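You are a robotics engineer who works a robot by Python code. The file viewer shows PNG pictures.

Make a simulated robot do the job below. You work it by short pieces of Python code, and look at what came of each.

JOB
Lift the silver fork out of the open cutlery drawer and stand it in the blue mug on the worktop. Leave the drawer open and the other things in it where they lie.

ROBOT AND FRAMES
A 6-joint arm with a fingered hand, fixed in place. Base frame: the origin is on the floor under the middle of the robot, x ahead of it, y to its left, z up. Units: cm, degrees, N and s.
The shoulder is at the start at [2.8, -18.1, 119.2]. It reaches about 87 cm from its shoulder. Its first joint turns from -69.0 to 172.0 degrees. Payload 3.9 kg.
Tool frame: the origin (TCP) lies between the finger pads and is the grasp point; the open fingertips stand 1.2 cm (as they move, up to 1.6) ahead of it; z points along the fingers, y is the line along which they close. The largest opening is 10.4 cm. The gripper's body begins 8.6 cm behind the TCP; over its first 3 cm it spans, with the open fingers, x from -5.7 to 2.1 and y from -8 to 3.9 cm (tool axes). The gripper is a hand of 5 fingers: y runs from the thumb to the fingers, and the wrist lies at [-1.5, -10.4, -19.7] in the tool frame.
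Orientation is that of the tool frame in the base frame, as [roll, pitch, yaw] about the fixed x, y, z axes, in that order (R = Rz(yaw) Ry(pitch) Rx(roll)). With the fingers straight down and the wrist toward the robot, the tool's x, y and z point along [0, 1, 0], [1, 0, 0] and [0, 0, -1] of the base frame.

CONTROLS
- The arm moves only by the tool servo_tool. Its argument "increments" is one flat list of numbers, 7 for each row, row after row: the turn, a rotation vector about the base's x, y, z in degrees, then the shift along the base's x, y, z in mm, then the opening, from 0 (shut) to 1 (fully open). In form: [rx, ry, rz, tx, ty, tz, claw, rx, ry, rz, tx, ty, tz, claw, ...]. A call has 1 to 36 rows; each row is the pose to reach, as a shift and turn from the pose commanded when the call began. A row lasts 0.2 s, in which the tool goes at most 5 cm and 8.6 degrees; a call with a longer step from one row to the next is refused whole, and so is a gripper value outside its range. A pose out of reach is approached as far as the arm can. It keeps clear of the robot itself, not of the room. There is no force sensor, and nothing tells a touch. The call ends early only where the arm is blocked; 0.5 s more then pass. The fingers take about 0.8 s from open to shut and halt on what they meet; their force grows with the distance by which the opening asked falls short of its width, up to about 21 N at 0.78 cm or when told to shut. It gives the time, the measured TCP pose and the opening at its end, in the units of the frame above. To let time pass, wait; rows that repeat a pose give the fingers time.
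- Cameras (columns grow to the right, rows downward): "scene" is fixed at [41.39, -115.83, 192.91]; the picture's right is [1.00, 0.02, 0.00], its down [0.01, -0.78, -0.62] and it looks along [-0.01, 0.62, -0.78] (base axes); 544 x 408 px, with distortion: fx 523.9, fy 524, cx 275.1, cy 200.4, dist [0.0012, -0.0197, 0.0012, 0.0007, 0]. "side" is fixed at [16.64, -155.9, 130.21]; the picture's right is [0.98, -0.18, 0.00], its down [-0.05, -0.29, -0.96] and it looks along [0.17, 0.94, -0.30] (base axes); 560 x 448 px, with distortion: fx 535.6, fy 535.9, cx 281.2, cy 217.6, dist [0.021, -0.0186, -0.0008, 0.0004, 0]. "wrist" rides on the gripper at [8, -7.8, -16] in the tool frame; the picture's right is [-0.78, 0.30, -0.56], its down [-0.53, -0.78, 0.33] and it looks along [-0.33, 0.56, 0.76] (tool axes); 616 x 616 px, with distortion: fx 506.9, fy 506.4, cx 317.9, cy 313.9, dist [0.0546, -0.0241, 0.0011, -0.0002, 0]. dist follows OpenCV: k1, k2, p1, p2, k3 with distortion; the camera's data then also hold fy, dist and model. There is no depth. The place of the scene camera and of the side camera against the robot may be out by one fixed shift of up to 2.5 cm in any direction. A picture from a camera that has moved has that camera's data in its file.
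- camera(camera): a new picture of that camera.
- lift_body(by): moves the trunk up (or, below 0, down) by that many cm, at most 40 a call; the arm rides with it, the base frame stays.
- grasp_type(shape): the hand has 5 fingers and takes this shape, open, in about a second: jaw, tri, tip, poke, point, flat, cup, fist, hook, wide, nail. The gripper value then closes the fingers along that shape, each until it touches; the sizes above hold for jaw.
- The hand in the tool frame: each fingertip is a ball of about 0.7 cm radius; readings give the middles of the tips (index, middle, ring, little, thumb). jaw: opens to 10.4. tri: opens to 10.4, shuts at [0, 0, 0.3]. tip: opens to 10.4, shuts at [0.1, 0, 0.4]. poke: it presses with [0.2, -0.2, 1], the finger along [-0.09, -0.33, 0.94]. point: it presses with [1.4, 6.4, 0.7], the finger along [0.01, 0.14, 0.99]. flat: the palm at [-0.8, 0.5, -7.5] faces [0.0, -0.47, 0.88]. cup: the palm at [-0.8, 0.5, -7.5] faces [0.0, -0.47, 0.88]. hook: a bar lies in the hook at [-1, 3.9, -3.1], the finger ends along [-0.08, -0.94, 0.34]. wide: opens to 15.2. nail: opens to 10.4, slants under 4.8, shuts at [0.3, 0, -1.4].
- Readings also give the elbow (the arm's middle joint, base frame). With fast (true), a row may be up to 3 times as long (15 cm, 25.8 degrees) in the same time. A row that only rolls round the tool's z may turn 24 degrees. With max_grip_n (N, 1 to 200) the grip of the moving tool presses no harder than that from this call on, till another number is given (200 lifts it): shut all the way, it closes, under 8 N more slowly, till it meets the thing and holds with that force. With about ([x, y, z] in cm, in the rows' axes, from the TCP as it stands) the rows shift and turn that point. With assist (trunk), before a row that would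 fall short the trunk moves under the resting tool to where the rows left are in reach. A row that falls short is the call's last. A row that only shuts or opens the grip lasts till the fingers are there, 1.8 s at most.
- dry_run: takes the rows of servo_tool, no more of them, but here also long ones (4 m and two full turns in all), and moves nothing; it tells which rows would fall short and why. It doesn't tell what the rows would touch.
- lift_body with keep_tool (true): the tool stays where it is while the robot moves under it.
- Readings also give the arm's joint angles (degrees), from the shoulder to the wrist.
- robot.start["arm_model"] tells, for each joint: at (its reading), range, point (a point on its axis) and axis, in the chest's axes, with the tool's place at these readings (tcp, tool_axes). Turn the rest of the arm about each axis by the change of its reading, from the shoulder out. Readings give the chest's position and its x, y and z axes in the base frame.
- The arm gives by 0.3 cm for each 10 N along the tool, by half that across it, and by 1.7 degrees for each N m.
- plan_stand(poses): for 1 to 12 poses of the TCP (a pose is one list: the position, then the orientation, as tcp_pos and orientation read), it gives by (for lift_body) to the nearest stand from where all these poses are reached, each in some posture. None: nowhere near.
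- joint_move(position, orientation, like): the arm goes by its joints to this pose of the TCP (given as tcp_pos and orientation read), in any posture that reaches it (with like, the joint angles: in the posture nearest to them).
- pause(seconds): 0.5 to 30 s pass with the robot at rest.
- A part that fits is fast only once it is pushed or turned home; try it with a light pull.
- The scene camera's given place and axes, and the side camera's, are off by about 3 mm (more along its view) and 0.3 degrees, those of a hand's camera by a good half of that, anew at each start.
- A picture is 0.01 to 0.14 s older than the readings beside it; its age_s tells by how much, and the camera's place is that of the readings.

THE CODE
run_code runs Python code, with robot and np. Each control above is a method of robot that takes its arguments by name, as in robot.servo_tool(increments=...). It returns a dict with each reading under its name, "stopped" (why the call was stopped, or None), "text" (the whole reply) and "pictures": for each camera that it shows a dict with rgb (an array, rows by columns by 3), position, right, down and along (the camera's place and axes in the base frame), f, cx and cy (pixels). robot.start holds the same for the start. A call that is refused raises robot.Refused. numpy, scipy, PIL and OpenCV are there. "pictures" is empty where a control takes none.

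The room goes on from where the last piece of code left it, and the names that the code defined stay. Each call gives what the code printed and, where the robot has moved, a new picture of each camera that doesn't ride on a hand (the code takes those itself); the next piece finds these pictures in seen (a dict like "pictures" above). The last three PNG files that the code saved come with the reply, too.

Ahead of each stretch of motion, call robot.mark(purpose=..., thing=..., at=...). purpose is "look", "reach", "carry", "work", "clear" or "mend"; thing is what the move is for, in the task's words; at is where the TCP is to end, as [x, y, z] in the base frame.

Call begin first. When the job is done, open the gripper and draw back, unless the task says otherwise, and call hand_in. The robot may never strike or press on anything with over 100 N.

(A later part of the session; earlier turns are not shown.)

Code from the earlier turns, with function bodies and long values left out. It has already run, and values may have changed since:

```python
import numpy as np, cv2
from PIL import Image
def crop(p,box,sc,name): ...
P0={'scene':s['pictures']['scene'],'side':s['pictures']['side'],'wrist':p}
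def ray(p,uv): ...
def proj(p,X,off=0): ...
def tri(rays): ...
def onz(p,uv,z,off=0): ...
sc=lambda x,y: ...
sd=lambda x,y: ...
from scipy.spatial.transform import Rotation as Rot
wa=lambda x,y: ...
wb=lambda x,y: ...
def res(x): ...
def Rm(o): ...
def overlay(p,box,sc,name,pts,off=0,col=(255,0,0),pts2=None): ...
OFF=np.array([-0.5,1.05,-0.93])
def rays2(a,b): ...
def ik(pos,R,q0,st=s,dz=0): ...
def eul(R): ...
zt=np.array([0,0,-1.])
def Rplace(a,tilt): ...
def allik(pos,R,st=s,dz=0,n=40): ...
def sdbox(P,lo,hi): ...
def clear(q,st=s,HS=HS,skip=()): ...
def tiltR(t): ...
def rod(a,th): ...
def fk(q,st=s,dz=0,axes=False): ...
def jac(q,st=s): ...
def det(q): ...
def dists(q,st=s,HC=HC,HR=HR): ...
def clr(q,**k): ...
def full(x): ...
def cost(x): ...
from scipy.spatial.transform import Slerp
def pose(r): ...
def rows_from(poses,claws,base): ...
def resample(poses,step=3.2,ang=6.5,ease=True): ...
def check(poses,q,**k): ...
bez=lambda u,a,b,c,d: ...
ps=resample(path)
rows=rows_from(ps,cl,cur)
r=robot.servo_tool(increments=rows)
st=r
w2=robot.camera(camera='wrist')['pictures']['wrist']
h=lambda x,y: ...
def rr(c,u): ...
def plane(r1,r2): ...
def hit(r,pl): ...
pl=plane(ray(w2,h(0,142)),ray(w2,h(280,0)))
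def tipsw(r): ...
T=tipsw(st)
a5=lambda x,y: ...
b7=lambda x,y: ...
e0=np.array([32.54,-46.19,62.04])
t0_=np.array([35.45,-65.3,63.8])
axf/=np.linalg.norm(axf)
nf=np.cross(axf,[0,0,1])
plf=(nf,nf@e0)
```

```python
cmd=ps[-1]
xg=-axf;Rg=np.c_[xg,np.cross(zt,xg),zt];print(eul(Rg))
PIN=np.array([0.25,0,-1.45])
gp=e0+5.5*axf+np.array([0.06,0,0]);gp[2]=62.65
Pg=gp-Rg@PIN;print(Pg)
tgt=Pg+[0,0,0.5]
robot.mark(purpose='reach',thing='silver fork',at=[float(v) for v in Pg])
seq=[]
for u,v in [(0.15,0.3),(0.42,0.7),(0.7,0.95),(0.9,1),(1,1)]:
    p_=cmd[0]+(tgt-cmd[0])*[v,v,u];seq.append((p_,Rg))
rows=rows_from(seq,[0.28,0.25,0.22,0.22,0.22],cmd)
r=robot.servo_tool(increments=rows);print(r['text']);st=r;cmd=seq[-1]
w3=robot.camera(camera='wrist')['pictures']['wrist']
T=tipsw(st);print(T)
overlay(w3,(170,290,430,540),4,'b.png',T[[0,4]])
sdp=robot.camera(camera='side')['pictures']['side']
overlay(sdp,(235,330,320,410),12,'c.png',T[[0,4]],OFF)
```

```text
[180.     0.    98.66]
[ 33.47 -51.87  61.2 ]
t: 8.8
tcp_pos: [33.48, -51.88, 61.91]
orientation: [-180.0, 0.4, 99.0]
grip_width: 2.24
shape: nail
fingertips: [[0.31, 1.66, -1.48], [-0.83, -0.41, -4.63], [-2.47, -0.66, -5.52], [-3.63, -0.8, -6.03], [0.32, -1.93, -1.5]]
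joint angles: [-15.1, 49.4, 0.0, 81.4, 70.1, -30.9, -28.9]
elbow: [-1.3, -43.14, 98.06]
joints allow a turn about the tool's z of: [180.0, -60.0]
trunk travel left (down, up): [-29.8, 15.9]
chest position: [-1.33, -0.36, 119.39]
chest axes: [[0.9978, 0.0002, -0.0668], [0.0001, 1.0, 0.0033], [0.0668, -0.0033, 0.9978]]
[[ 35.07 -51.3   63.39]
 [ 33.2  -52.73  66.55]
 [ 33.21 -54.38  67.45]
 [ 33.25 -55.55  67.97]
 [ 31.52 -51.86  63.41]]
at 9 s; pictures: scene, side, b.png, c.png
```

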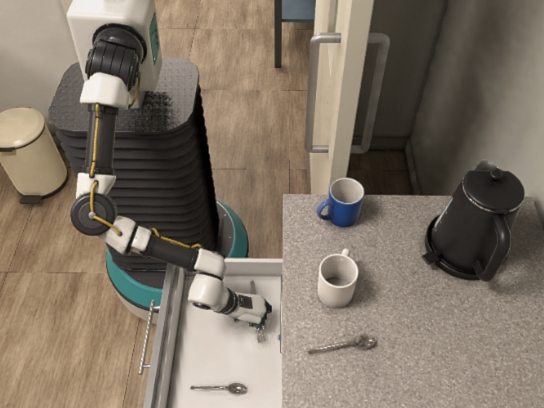

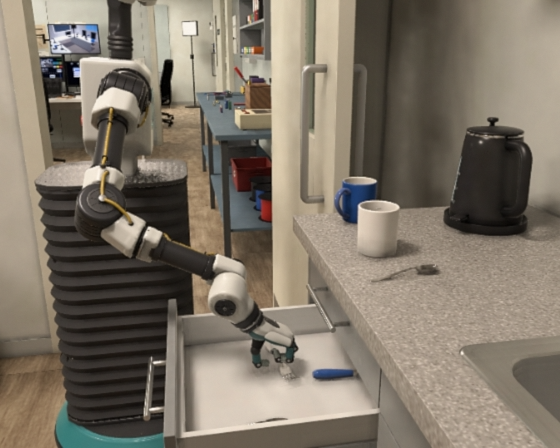

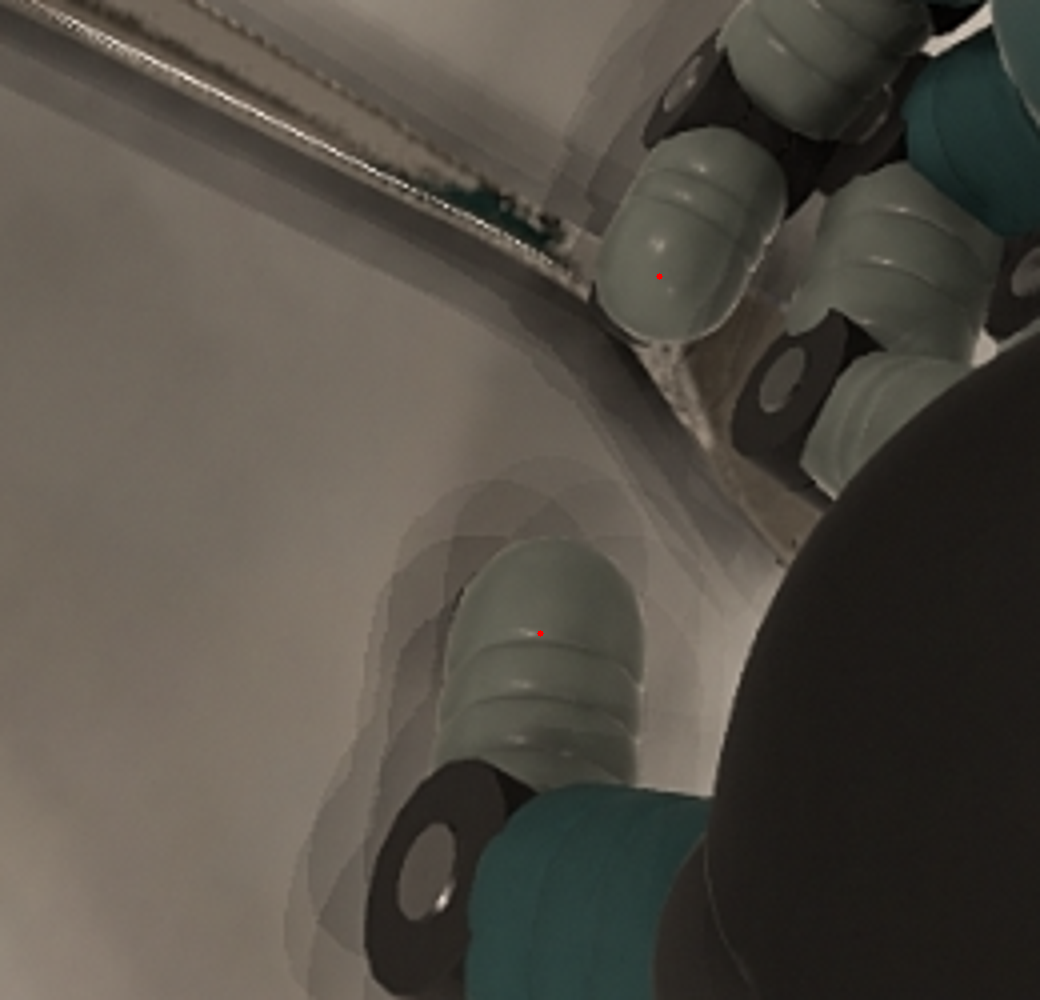

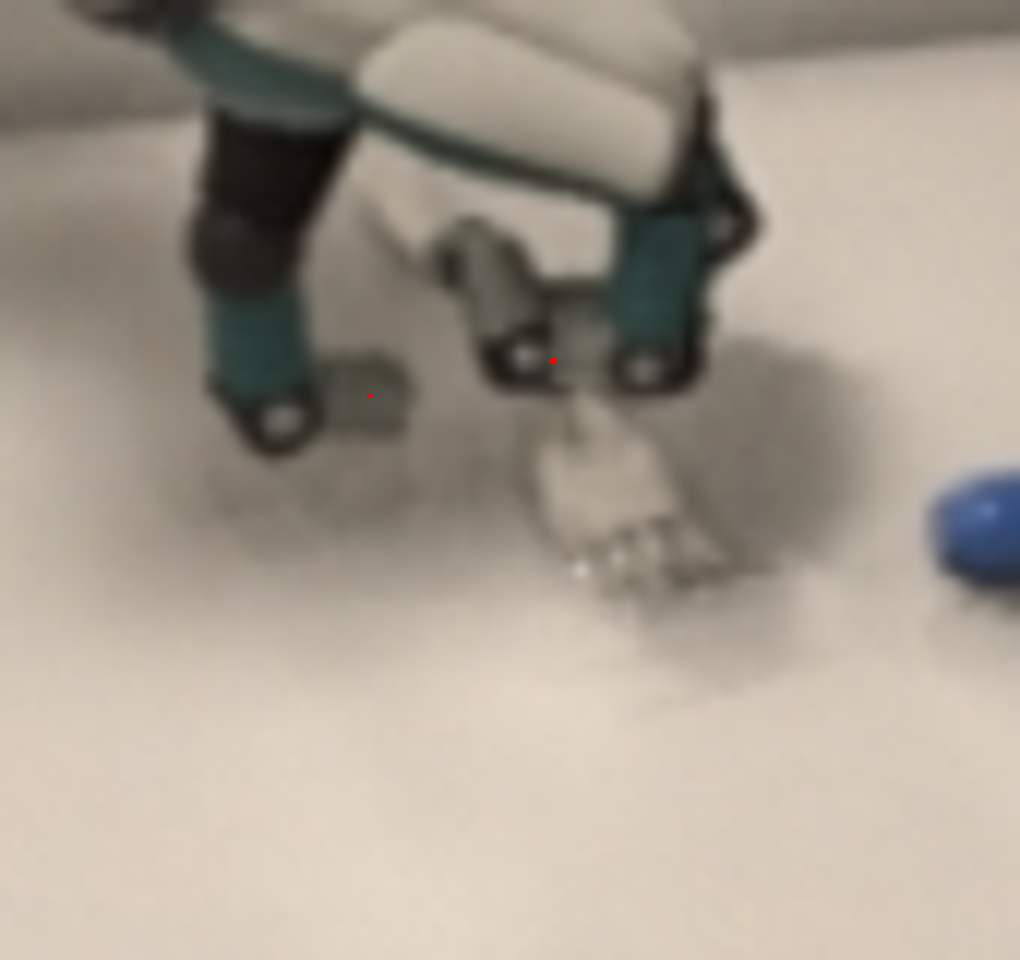

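```python
Image.fromarray(w3['rgb']).resize((1232,1232),Image.BICUBIC).save('a.png')
crop(seen['scene'],(200,265,290,365),11,'b.png')
crop(seen['side'],(235,330,320,410),12,'c.png')
print(r['stopped'])
q=np.array(st['joint angles']);print(fk(q,st)[0],det(q))
qA=np.array([-29.3,61.8,0,94.9,63.9,-22.6,-7.9])
for u in np.linspace(0,1,6): print(fk(qA+(q-qA)*u)[0], det(qA+(q-qA)*u))
```

```text
None
[ 33.42 -51.67  62.27] -0.8178132643093932
[ 32.44 -50.97  67.42] -0.41483577291684803
[ 32.58 -51.75  66.51] -0.48945382101076546
[ 32.73 -52.23  65.51] -0.5682724964813004
[ 32.92 -52.4   64.44] -0.6501655558071167
[ 33.18 -52.26  63.31] -0.7338314593191848
[ 33.52 -51.81  62.15] -0.8178132643093932
at 9 s; pictures: a.png, b.png, c.png
```

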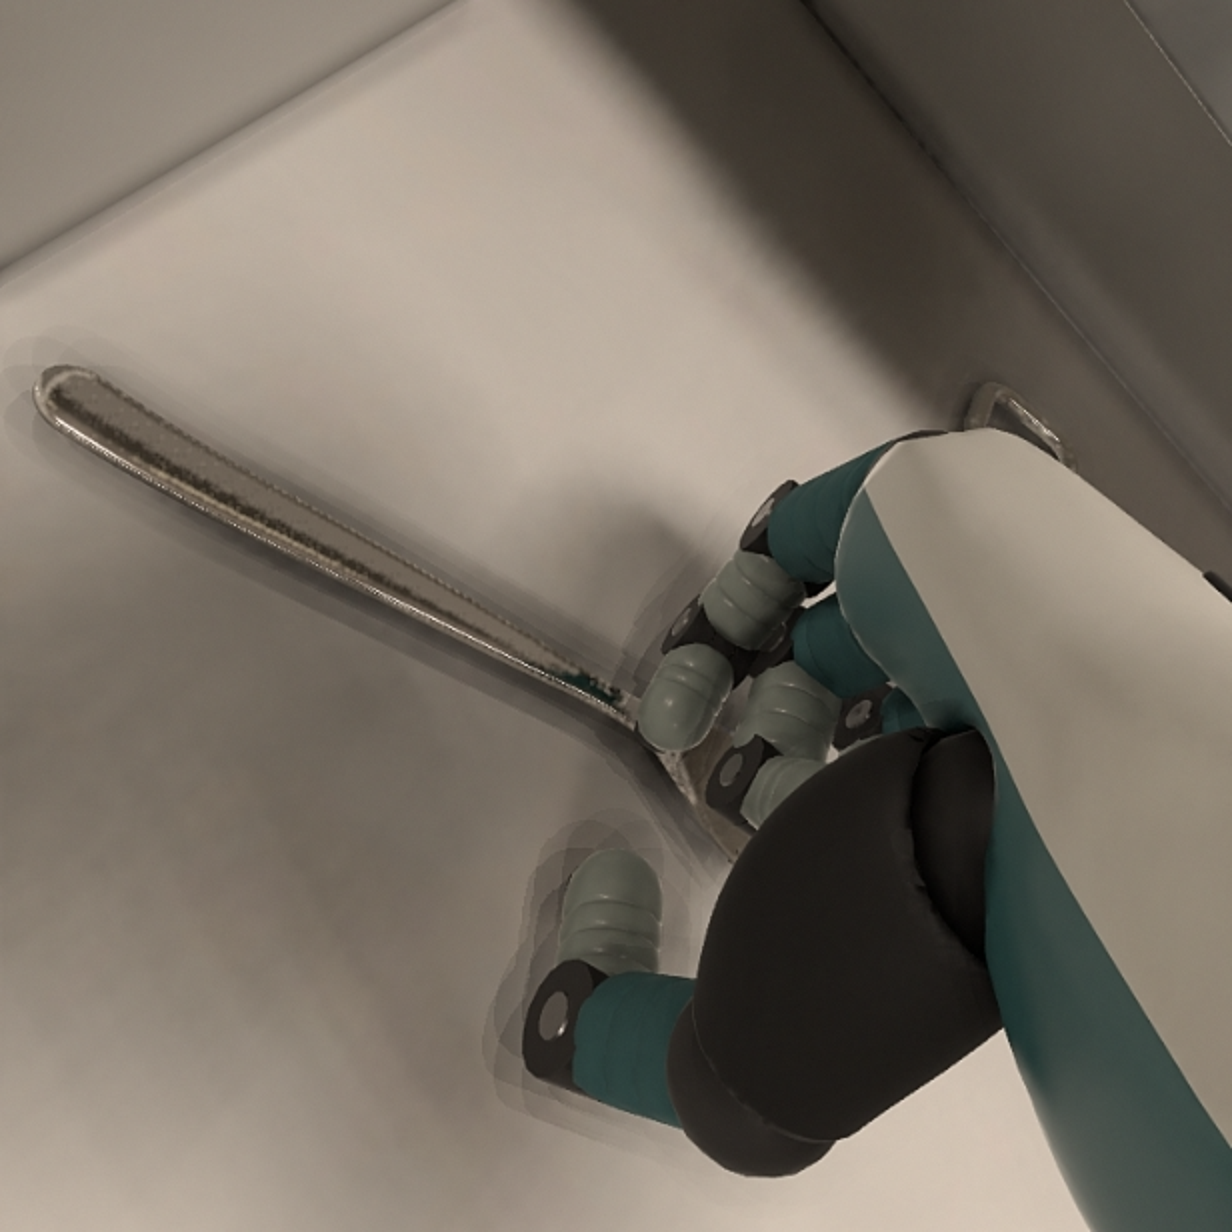

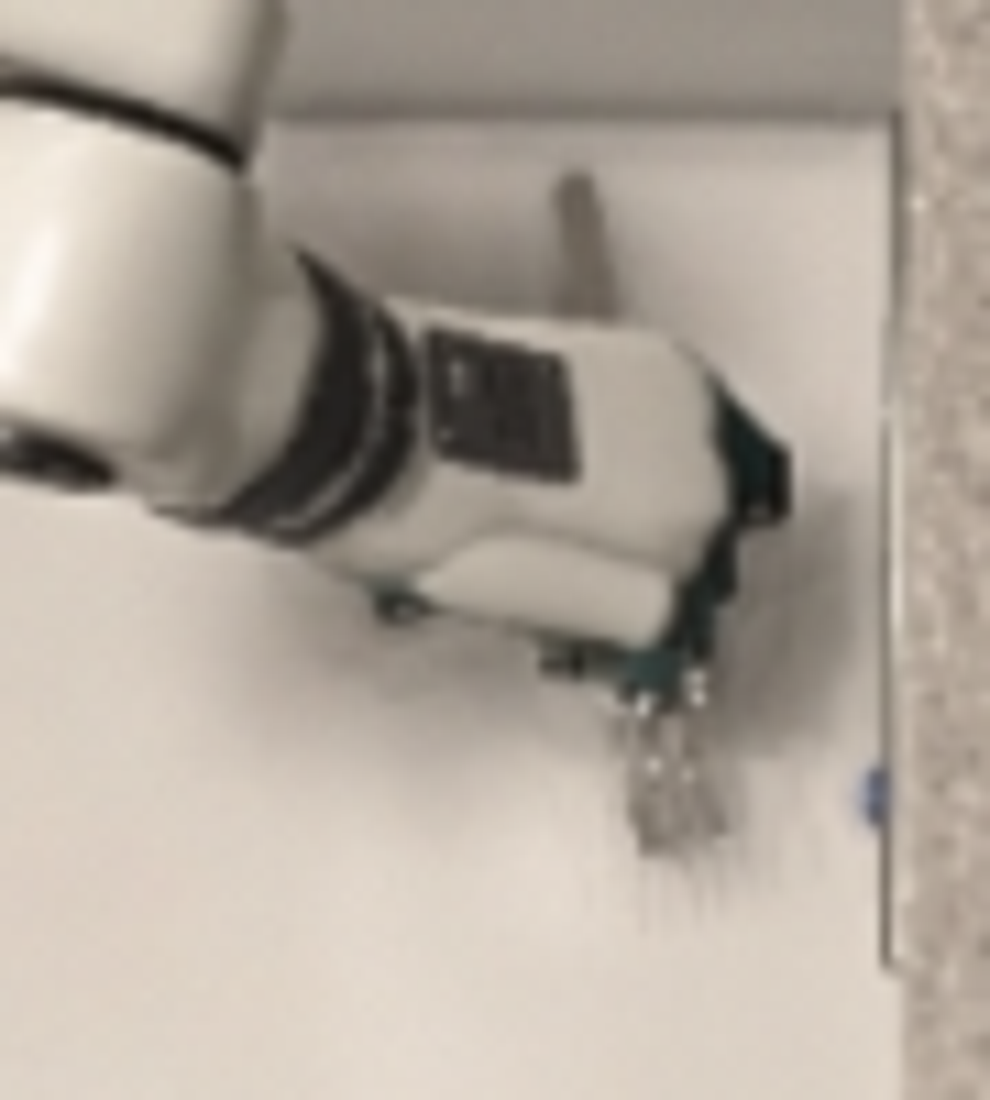

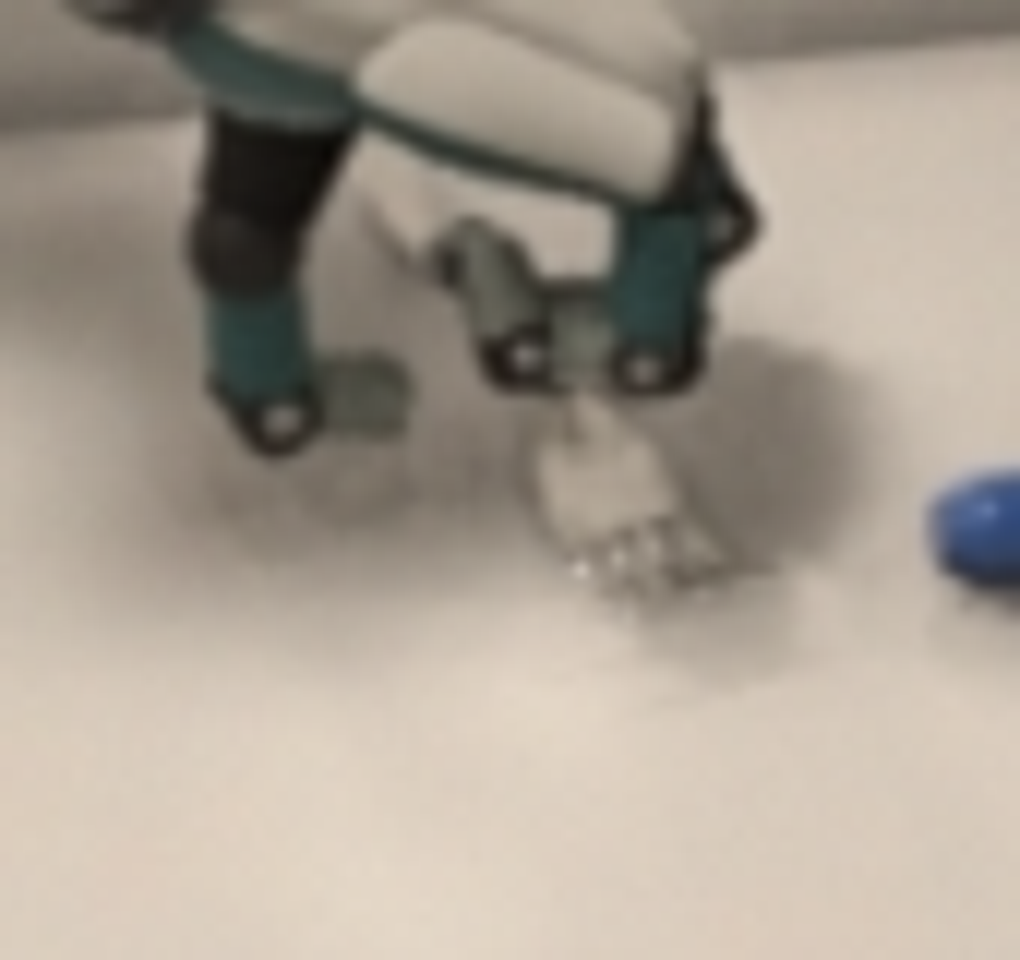

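```python
b11=lambda x,y:(200+x/11-.5,265+y/11-.5)
c12=lambda x,y:(235+x/12-.5,330+y/12-.5)
def rs(p_,u):
    o,d=ray(p_,u);return o+OFF,d
print('end',tri([ray(w3,h(36,378)),rs(seen['scene'],b11(574,172))]), onz(w3,h(38,380),62.15))
print('tip',tri([rs(seen['side'],c12(690,590)),rs(seen['scene'],b11(684,846))]))
for u,z in [((38,380),62.15),((200,470),62.2),((350,560),62.55),((480,630),62.9),((590,688),63.1)]: print(onz(w3,h(*u),z))
print((jac(q)[:3]*25*np.pi/180).round(2))
qq=q.copy()
for pos in [[33.5,-51.9,61.9],[33.5,-51.9,63.2],[33.8,-46.3,63.0],[33.8,-46.3,61.2],[33.8,-46.3,65],[33,-46.3,66]]:
    qq,e=ik(np.array(pos),Rg,qq);print(pos,qq,round(e,2),round(det(qq),2),clr(qq))
```

```text
end (array([ 32.93, -39.93,  62.02]), [0.05, 0.05]) [ 32.89 -39.96  62.15]
tip (array([ 36.3 , -58.62,  63.13]), [0.11, 0.11])
[ 32.89 -39.96  62.15]
[ 33.44 -42.44  62.2 ]
[ 33.74 -45.12  62.55]
[ 34.14 -47.54  62.9 ]
[ 34.6  -49.76  63.1 ]
[[ 1.    0.19  0.51  0.02  0.33  0.01]
 [-0.   -0.77  0.59  0.28 -0.13  0.06]
 [ 0.54  0.55  0.36 -0.03  0.15  0.02]]
[33.5, -51.9, 61.9] [-14.5   49.21   0.    80.37  71.64 -31.14 -30.3 ] 0.0 -0.83 ('cab', 2.9, 5)
[33.5, -51.9, 63.2] [-16.79  51.51   0.    83.34  71.   -30.28 -26.62] 0.0 -0.76 ('cab', 2.9, 5)
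[33.8, -46.3, 63.0] [-19.28  45.64   0.    91.97  53.26 -31.68 -12.7 ] 0.0 -0.86 ('cab', 2.6, 5)
[33.8, -46.3, 61.2] [-16.74  42.74   0.    88.21  54.56 -31.98 -17.65] 0.0 -0.95 ('cab', 2.6, 5)
[33.8, -46.3, 65] [-22.26  49.35   0.    95.85  51.93 -30.88  -6.99] 0.0 -0.75 ('cab', 2.6, 5)
[33, -46.3, 66] [-26.06  52.51   0.    98.52  50.67 -28.45  -2.36] 0.0 -0.63 ('cab', 3.4, 5)
at 9 s; pictures: none, as the robot has not moved
```

```python
e0=np.array([32.9,-39.96,62.1]);t0_=np.array([36.25,-58.8,63.5])
axf=t0_-e0;axf[2]=0;axf/=np.linalg.norm(axf);nf=np.cross(axf,[0,0,1])
xg=-axf;Rg2=np.c_[xg,np.cross(zt,xg),zt]
gp=e0+5.5*axf;gp[2]=62.65
PIN=np.array([0.3,-0.05,-1.48])
Pg=gp-Rg2@PIN;print(Pg,eul(Rg2))
robot.mark(purpose='mend',thing='silver fork',at=[float(v) for v in Pg])
sl=Slerp([0,1],Rot.from_matrix([cmd[1],Rg2]))
us=[0,0,0,0.03,0.12,0.26,0.42,0.58,0.73,0.86,0.95,1,1]
zs=[61.95,62.3,62.65,62.95,63.1,63.1,63.1,63.0,62.85,62.65,62.45,62.25,62.15]
seq=[(np.r_[(cmd[0]+(Pg-cmd[0])*u)[:2],z],sl(u).as_matrix()) for u,z in zip(us,zs)]
rows=rows_from(seq,[0.22]*len(seq),cmd)
r=robot.servo_tool(increments=rows);print(r['text']);st=r;cmd=seq[-1]
w4=robot.camera(camera='wrist')['pictures']['wrist']
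T=tipsw(st);print(T)
line=np.array([e0+axf*s_+[0,0,z_] for s_,z_ in [(0,0.05),(2.4,0.1),(4.4,0.35),(5.5,0.5),(6.5,0.65),(9,0.95)]])
overlay(w4,(120,260,430,540),4,'b.png',T[[0,4]],pts2=line)
sdp=robot.camera(camera='side')['pictures']['side']
overlay(sdp,(235,320,320,400),12,'c.png',T[[0,4]],OFF)
```

```text
[ 33.96 -45.66  61.17] [180.     0.   100.08]
t: 11.9
tcp_pos: [33.75, -45.73, 62.34]
orientation: [-179.7, 0.4, 99.9]
grip_width: 2.37
shape: nail
fingertips: [[0.27, 1.94, -1.24], [-0.83, -0.41, -4.63], [-2.47, -0.66, -5.52], [-3.63, -0.8, -6.03], [0.31, -2.04, -1.54]]
joint angles: [-18.5, 44.0, 0.0, 91.9, 52.0, -32.9, -14.3]
elbow: [-3.55, -41.11, 96.1]
joints allow a turn about the tool's z of: [200.0, -140.0]
trunk travel left (down, up): [-29.8, 15.9]
chest position: [-1.18, -0.45, 119.5]
chest axes: [[0.9977, 0.0003, -0.0675], [0.0, 1.0, 0.0038], [0.0675, -0.0038, 0.9977]]
[[ 35.62 -45.12  63.57]
 [ 33.51 -46.58  66.98]
 [ 33.55 -48.23  67.88]
 [ 33.61 -49.4   68.4 ]
 [ 31.69 -45.76  63.89]]
at 12 s; pictures: scene, side, b.png, c.png
```

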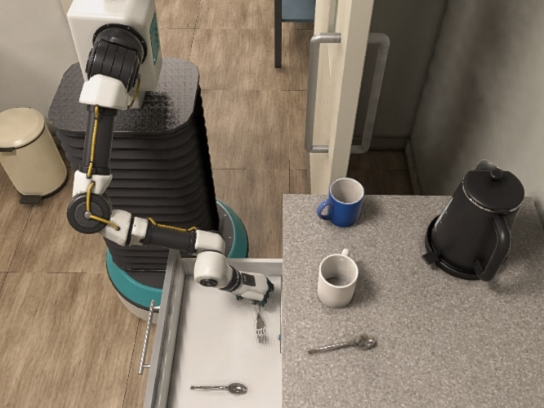

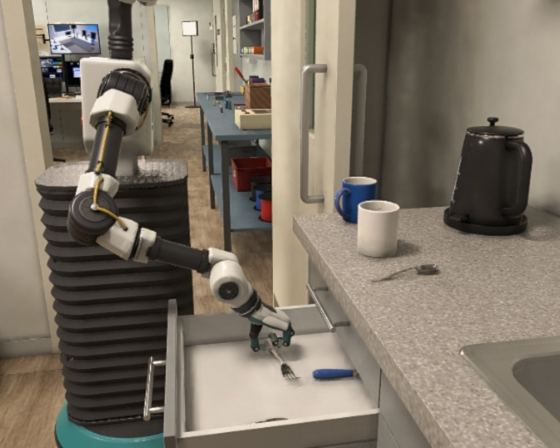

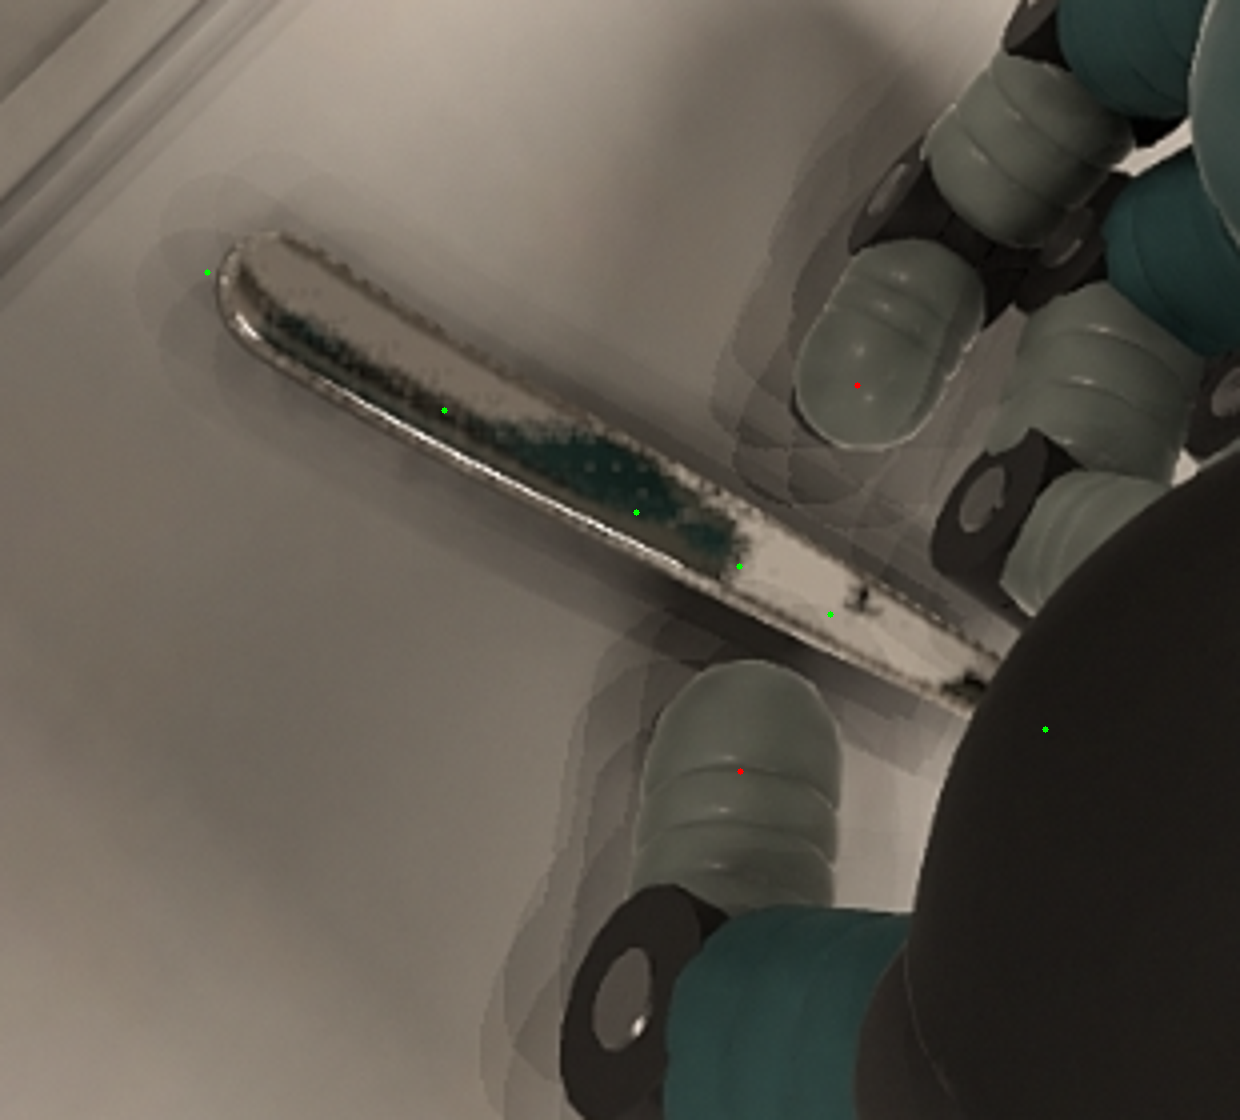

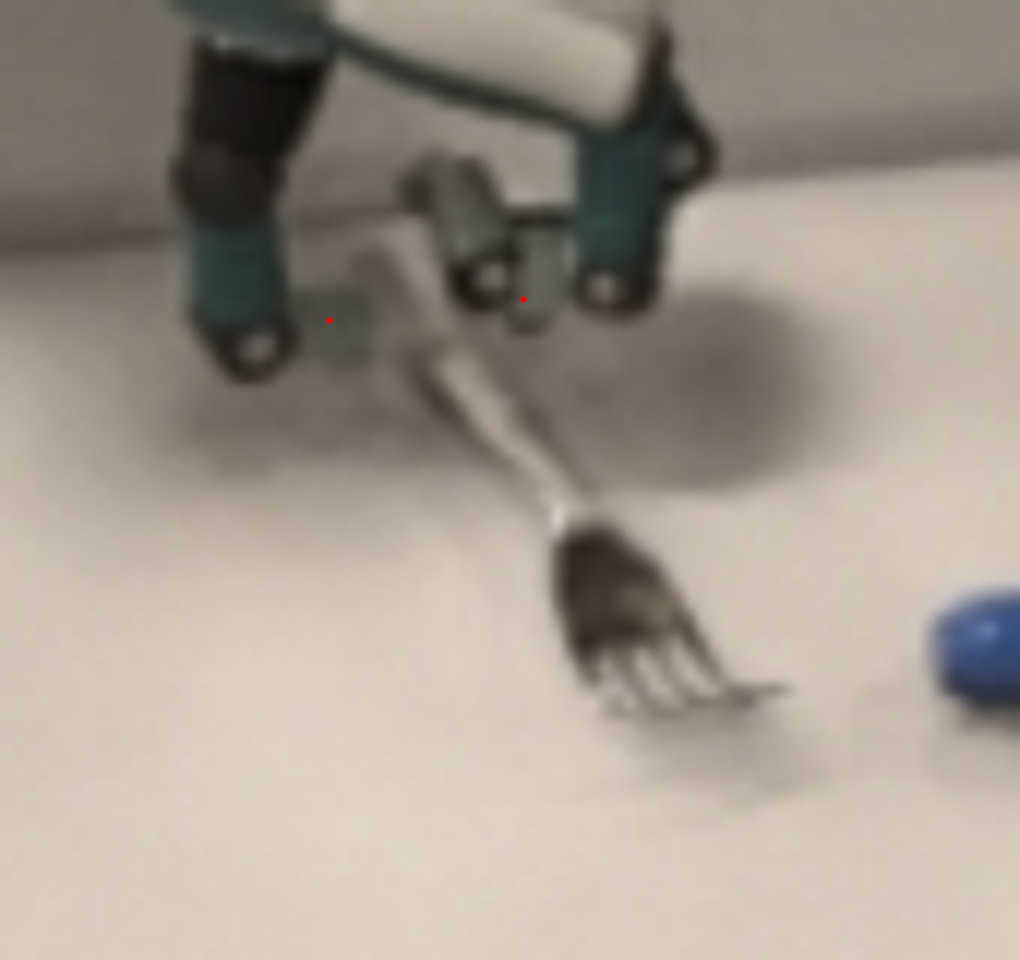

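```python
tgt=np.array([34.17,-45.62,61.0])
robot.mark(purpose='reach',thing='silver fork',at=[float(v) for v in tgt])
seq=[(cmd[0]+(tgt-cmd[0])*[v,v,u],Rg2) for u,v in [(0.2,0.4),(0.45,0.8),(0.7,1),(0.9,1),(1,1)]]
r=robot.servo_tool(increments=rows_from(seq,[0.22]*len(seq),cmd));print(r['text']);st=r;cmd=seq[-1]
w5=robot.camera(camera='wrist')['pictures']['wrist']
T=tipsw(st);print(T)
overlay(w5,(120,260,430,540),4,'b.png',T[[0,4]],pts2=line)
sdp=robot.camera(camera='side')['pictures']['side']
overlay(sdp,(235,320,320,400),12,'c.png',T[[0,4]],OFF)
```

```text
t: 13.3
tcp_pos: [34.09, -45.67, 60.96]
orientation: [-179.9, 0.3, 99.9]
grip_width: 2.37
shape: nail
fingertips: [[0.27, 1.94, -1.24], [-0.83, -0.41, -4.63], [-2.47, -0.66, -5.52], [-3.63, -0.8, -6.03], [0.31, -2.04, -1.54]]
joint angles: [-16.4, 41.9, 0.0, 89.3, 52.6, -33.3, -17.5]
elbow: [-2.78, -40.27, 95.17]
joints allow a turn about the tool's z of: [200.0, -110.0]
trunk travel left (down, up): [-29.8, 15.9]
chest position: [-1.17, -0.44, 119.5]
chest axes: [[0.9977, 0.0003, -0.0675], [0.0, 1.0, 0.0037], [0.0675, -0.0037, 0.9977]]
[[ 35.96 -45.06  62.2 ]
 [ 33.83 -46.53  65.59]
 [ 33.87 -48.19  66.49]
 [ 33.93 -49.35  67.01]
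 [ 32.03 -45.71  62.5 ]]
at 13 s; pictures: scene, side, b.png, c.png
```

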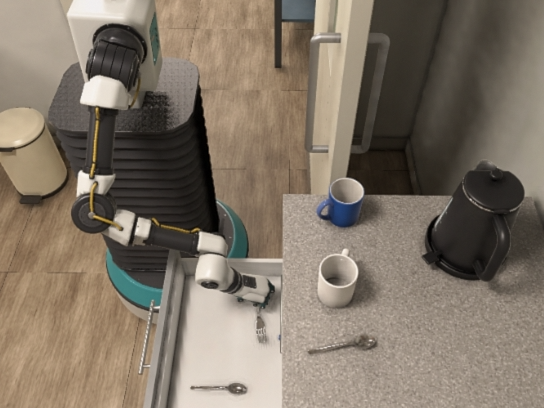

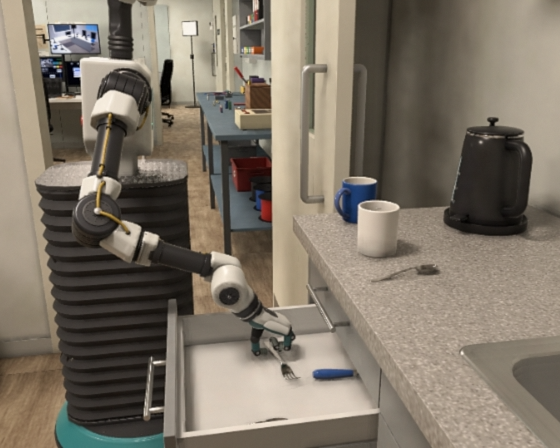

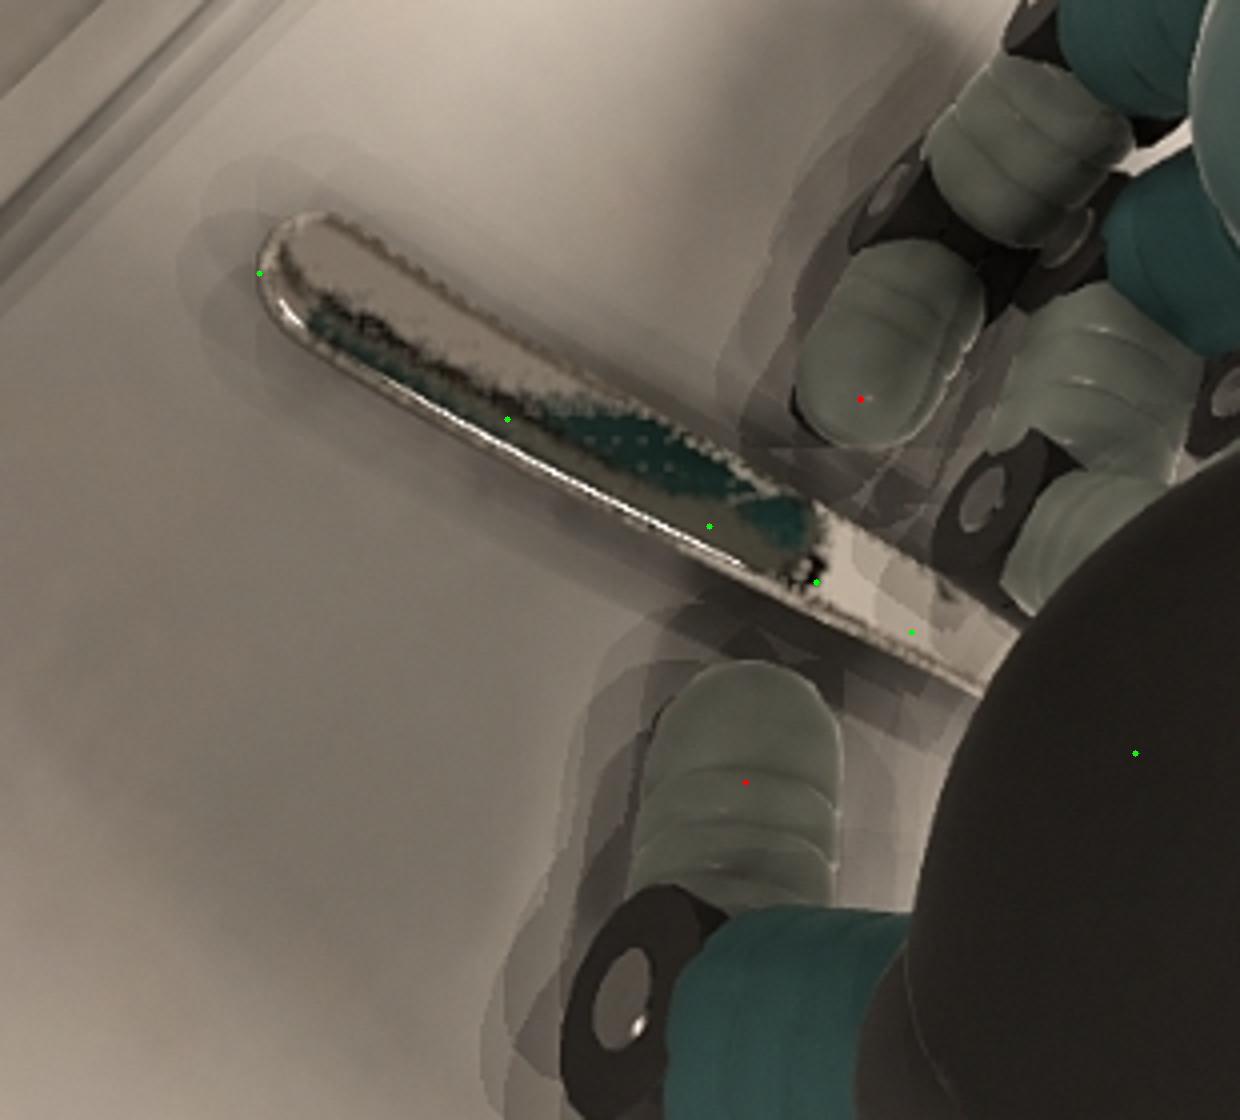

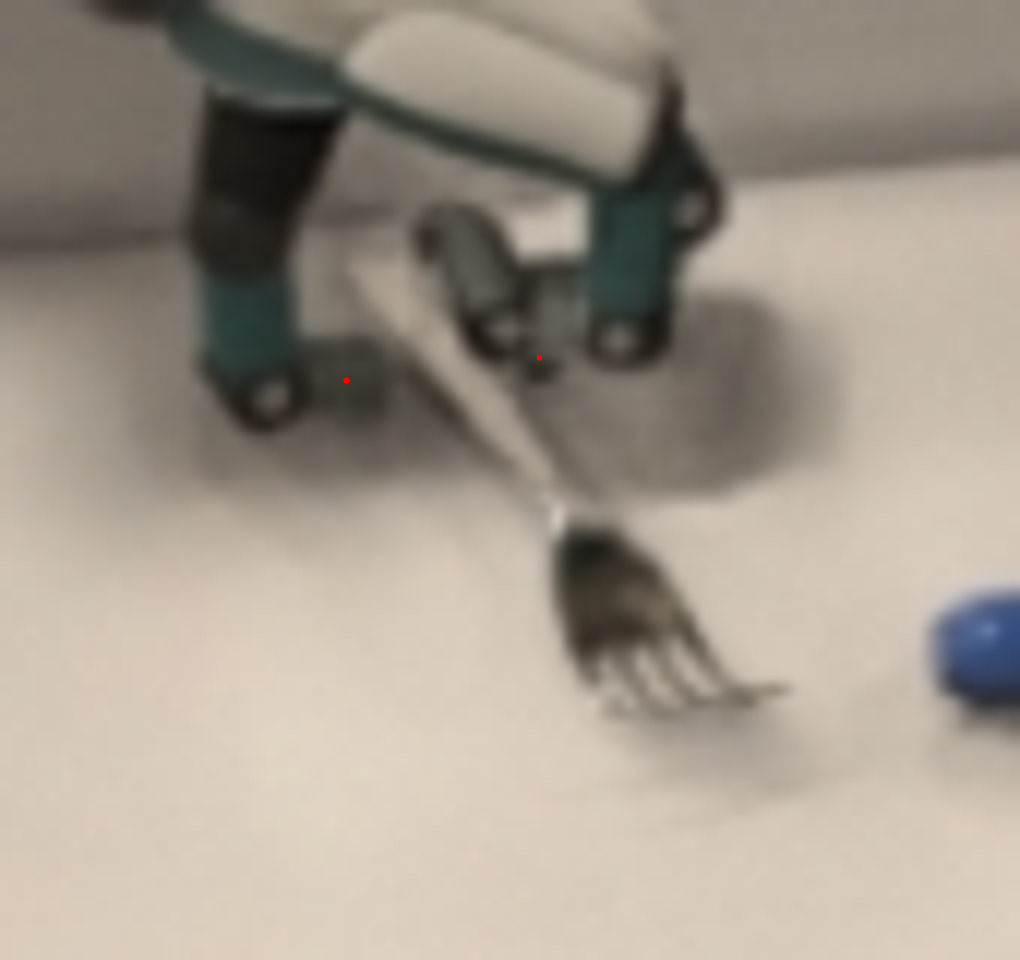

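```python
r=robot.servo_tool(increments=[0,0,0,0,0,0,0],max_grip_n=6);print(r['text']);st=r
w6=robot.camera(camera='wrist')['pictures']['wrist']
T=tipsw(st);print(T)
overlay(w6,(120,260,430,540),4,'b.png',T[[0,4]],pts2=line)
sdp=robot.camera(camera='side')['pictures']['side']
overlay(sdp,(235,320,320,400),12,'c.png',T[[0,4]],OFF)
```

```text
t: 15.0
tcp_pos: [34.05, -45.65, 61.28]
orientation: [-179.9, 0.4, 99.9]
grip_width: 0.27
shape: nail
fingertips: [[0.4, 0.72, -1.28], [-0.91, -0.44, -5.14], [-2.48, -0.73, -5.89], [-3.59, -0.79, -6.59], [0.21, -1.26, -1.54]]
joint angles: [-16.4, 42.0, 0.0, 89.5, 52.5, -33.4, -17.4]
elbow: [-2.73, -40.3, 94.91]
joints allow a turn about the tool's z of: [200.0, -110.0]
trunk travel left (down, up): [-29.8, 15.9]
chest position: [-1.19, -0.43, 119.5]
chest axes: [[0.9977, 0.0002, -0.0674], [0.0, 1.0, 0.0036], [0.0674, -0.0036, 0.9977]]
[[ 34.69 -45.12  62.56]
 [ 33.78 -46.59  66.43]
 [ 33.76 -48.18  67.19]
 [ 33.89 -49.27  67.9 ]
 [ 32.77 -45.65  62.82]]
at 15 s; pictures: scene, side, b.png, c.png
```

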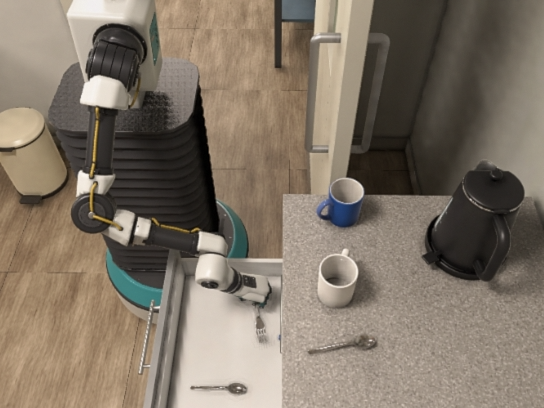

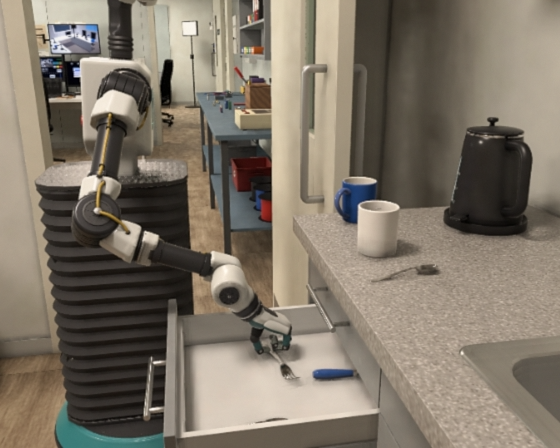

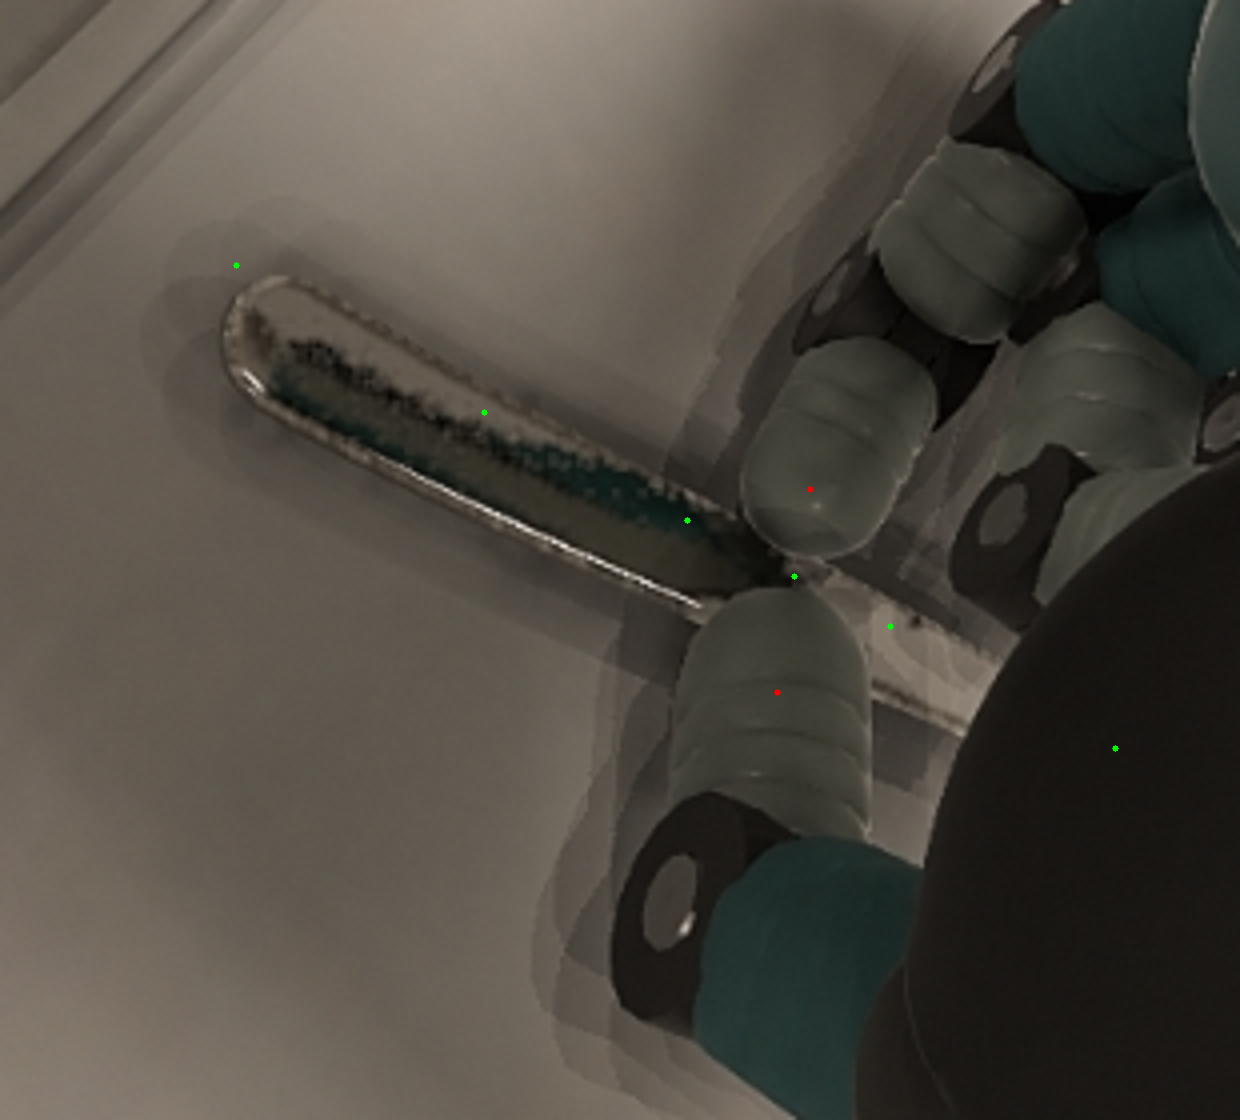

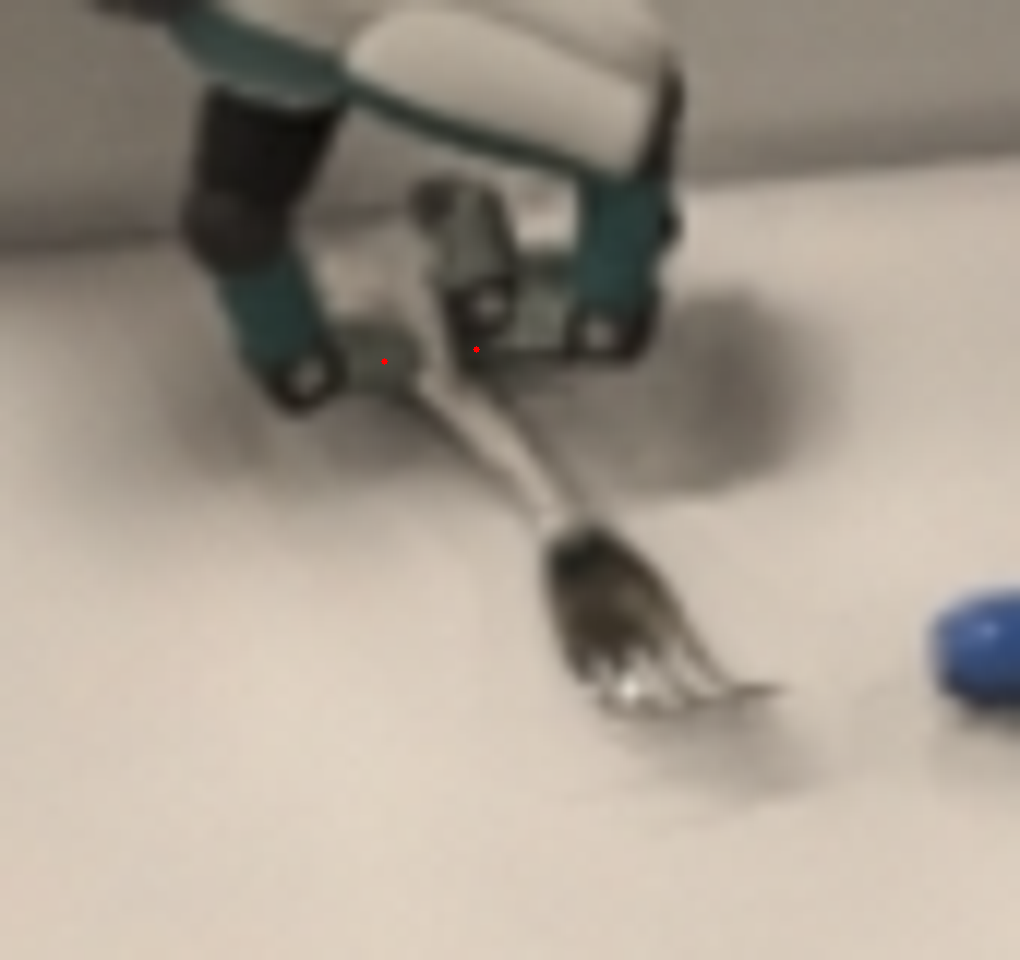

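```python
robot.mark(purpose='carry',thing='silver fork',at=[56,-37,106])
seq=[(cmd[0]+np.array([0,0,z]),Rg2) for z in [0.3,0.8,1.4,2.0,2.6,3.1,3.4]]
r=robot.servo_tool(increments=rows_from(seq,[0]*len(seq),cmd));print(r['text']);st=r;cmd=seq[-1]
w7=robot.camera(camera='wrist')['pictures']['wrist']
T=tipsw(st);print(T)
overlay(w7,(120,260,616,616),2,'b.png',T[[0,4]])
sdp=robot.camera(camera='side')['pictures']['side']
overlay(sdp,(235,310,320,400),12,'c.png',T[[0,4]],OFF)
```

```text
t: 16.7
tcp_pos: [34.06, -45.66, 64.47]
orientation: [-179.9, 0.4, 99.9]
grip_width: 0.22
shape: nail
fingertips: [[0.43, 0.6, -1.34], [-0.8, -0.33, -5.72], [-2.6, -0.32, -6.63], [-3.66, -0.48, -7.04], [0.22, -1.18, -1.45]]
joint angles: [-20.9, 47.4, 0.0, 96.1, 50.4, -32.8, -8.5]
elbow: [-3.75, -42.67, 97.91]
joints allow a turn about the tool's z of: [190.0, -140.0]
trunk travel left (down, up): [-29.8, 15.9]
chest position: [-1.19, -0.46, 119.5]
chest axes: [[0.9977, 0.0003, -0.0674], [0.0, 1.0, 0.0038], [0.0674, -0.0038, 0.9977]]
[[ 34.58 -45.12  65.81]
 [ 33.88 -46.46  70.2 ]
 [ 34.2  -48.23  71.12]
 [ 34.22 -49.3   71.54]
 [ 32.86 -45.64  65.92]]
at 17 s; pictures: scene, side, b.png, c.png
```

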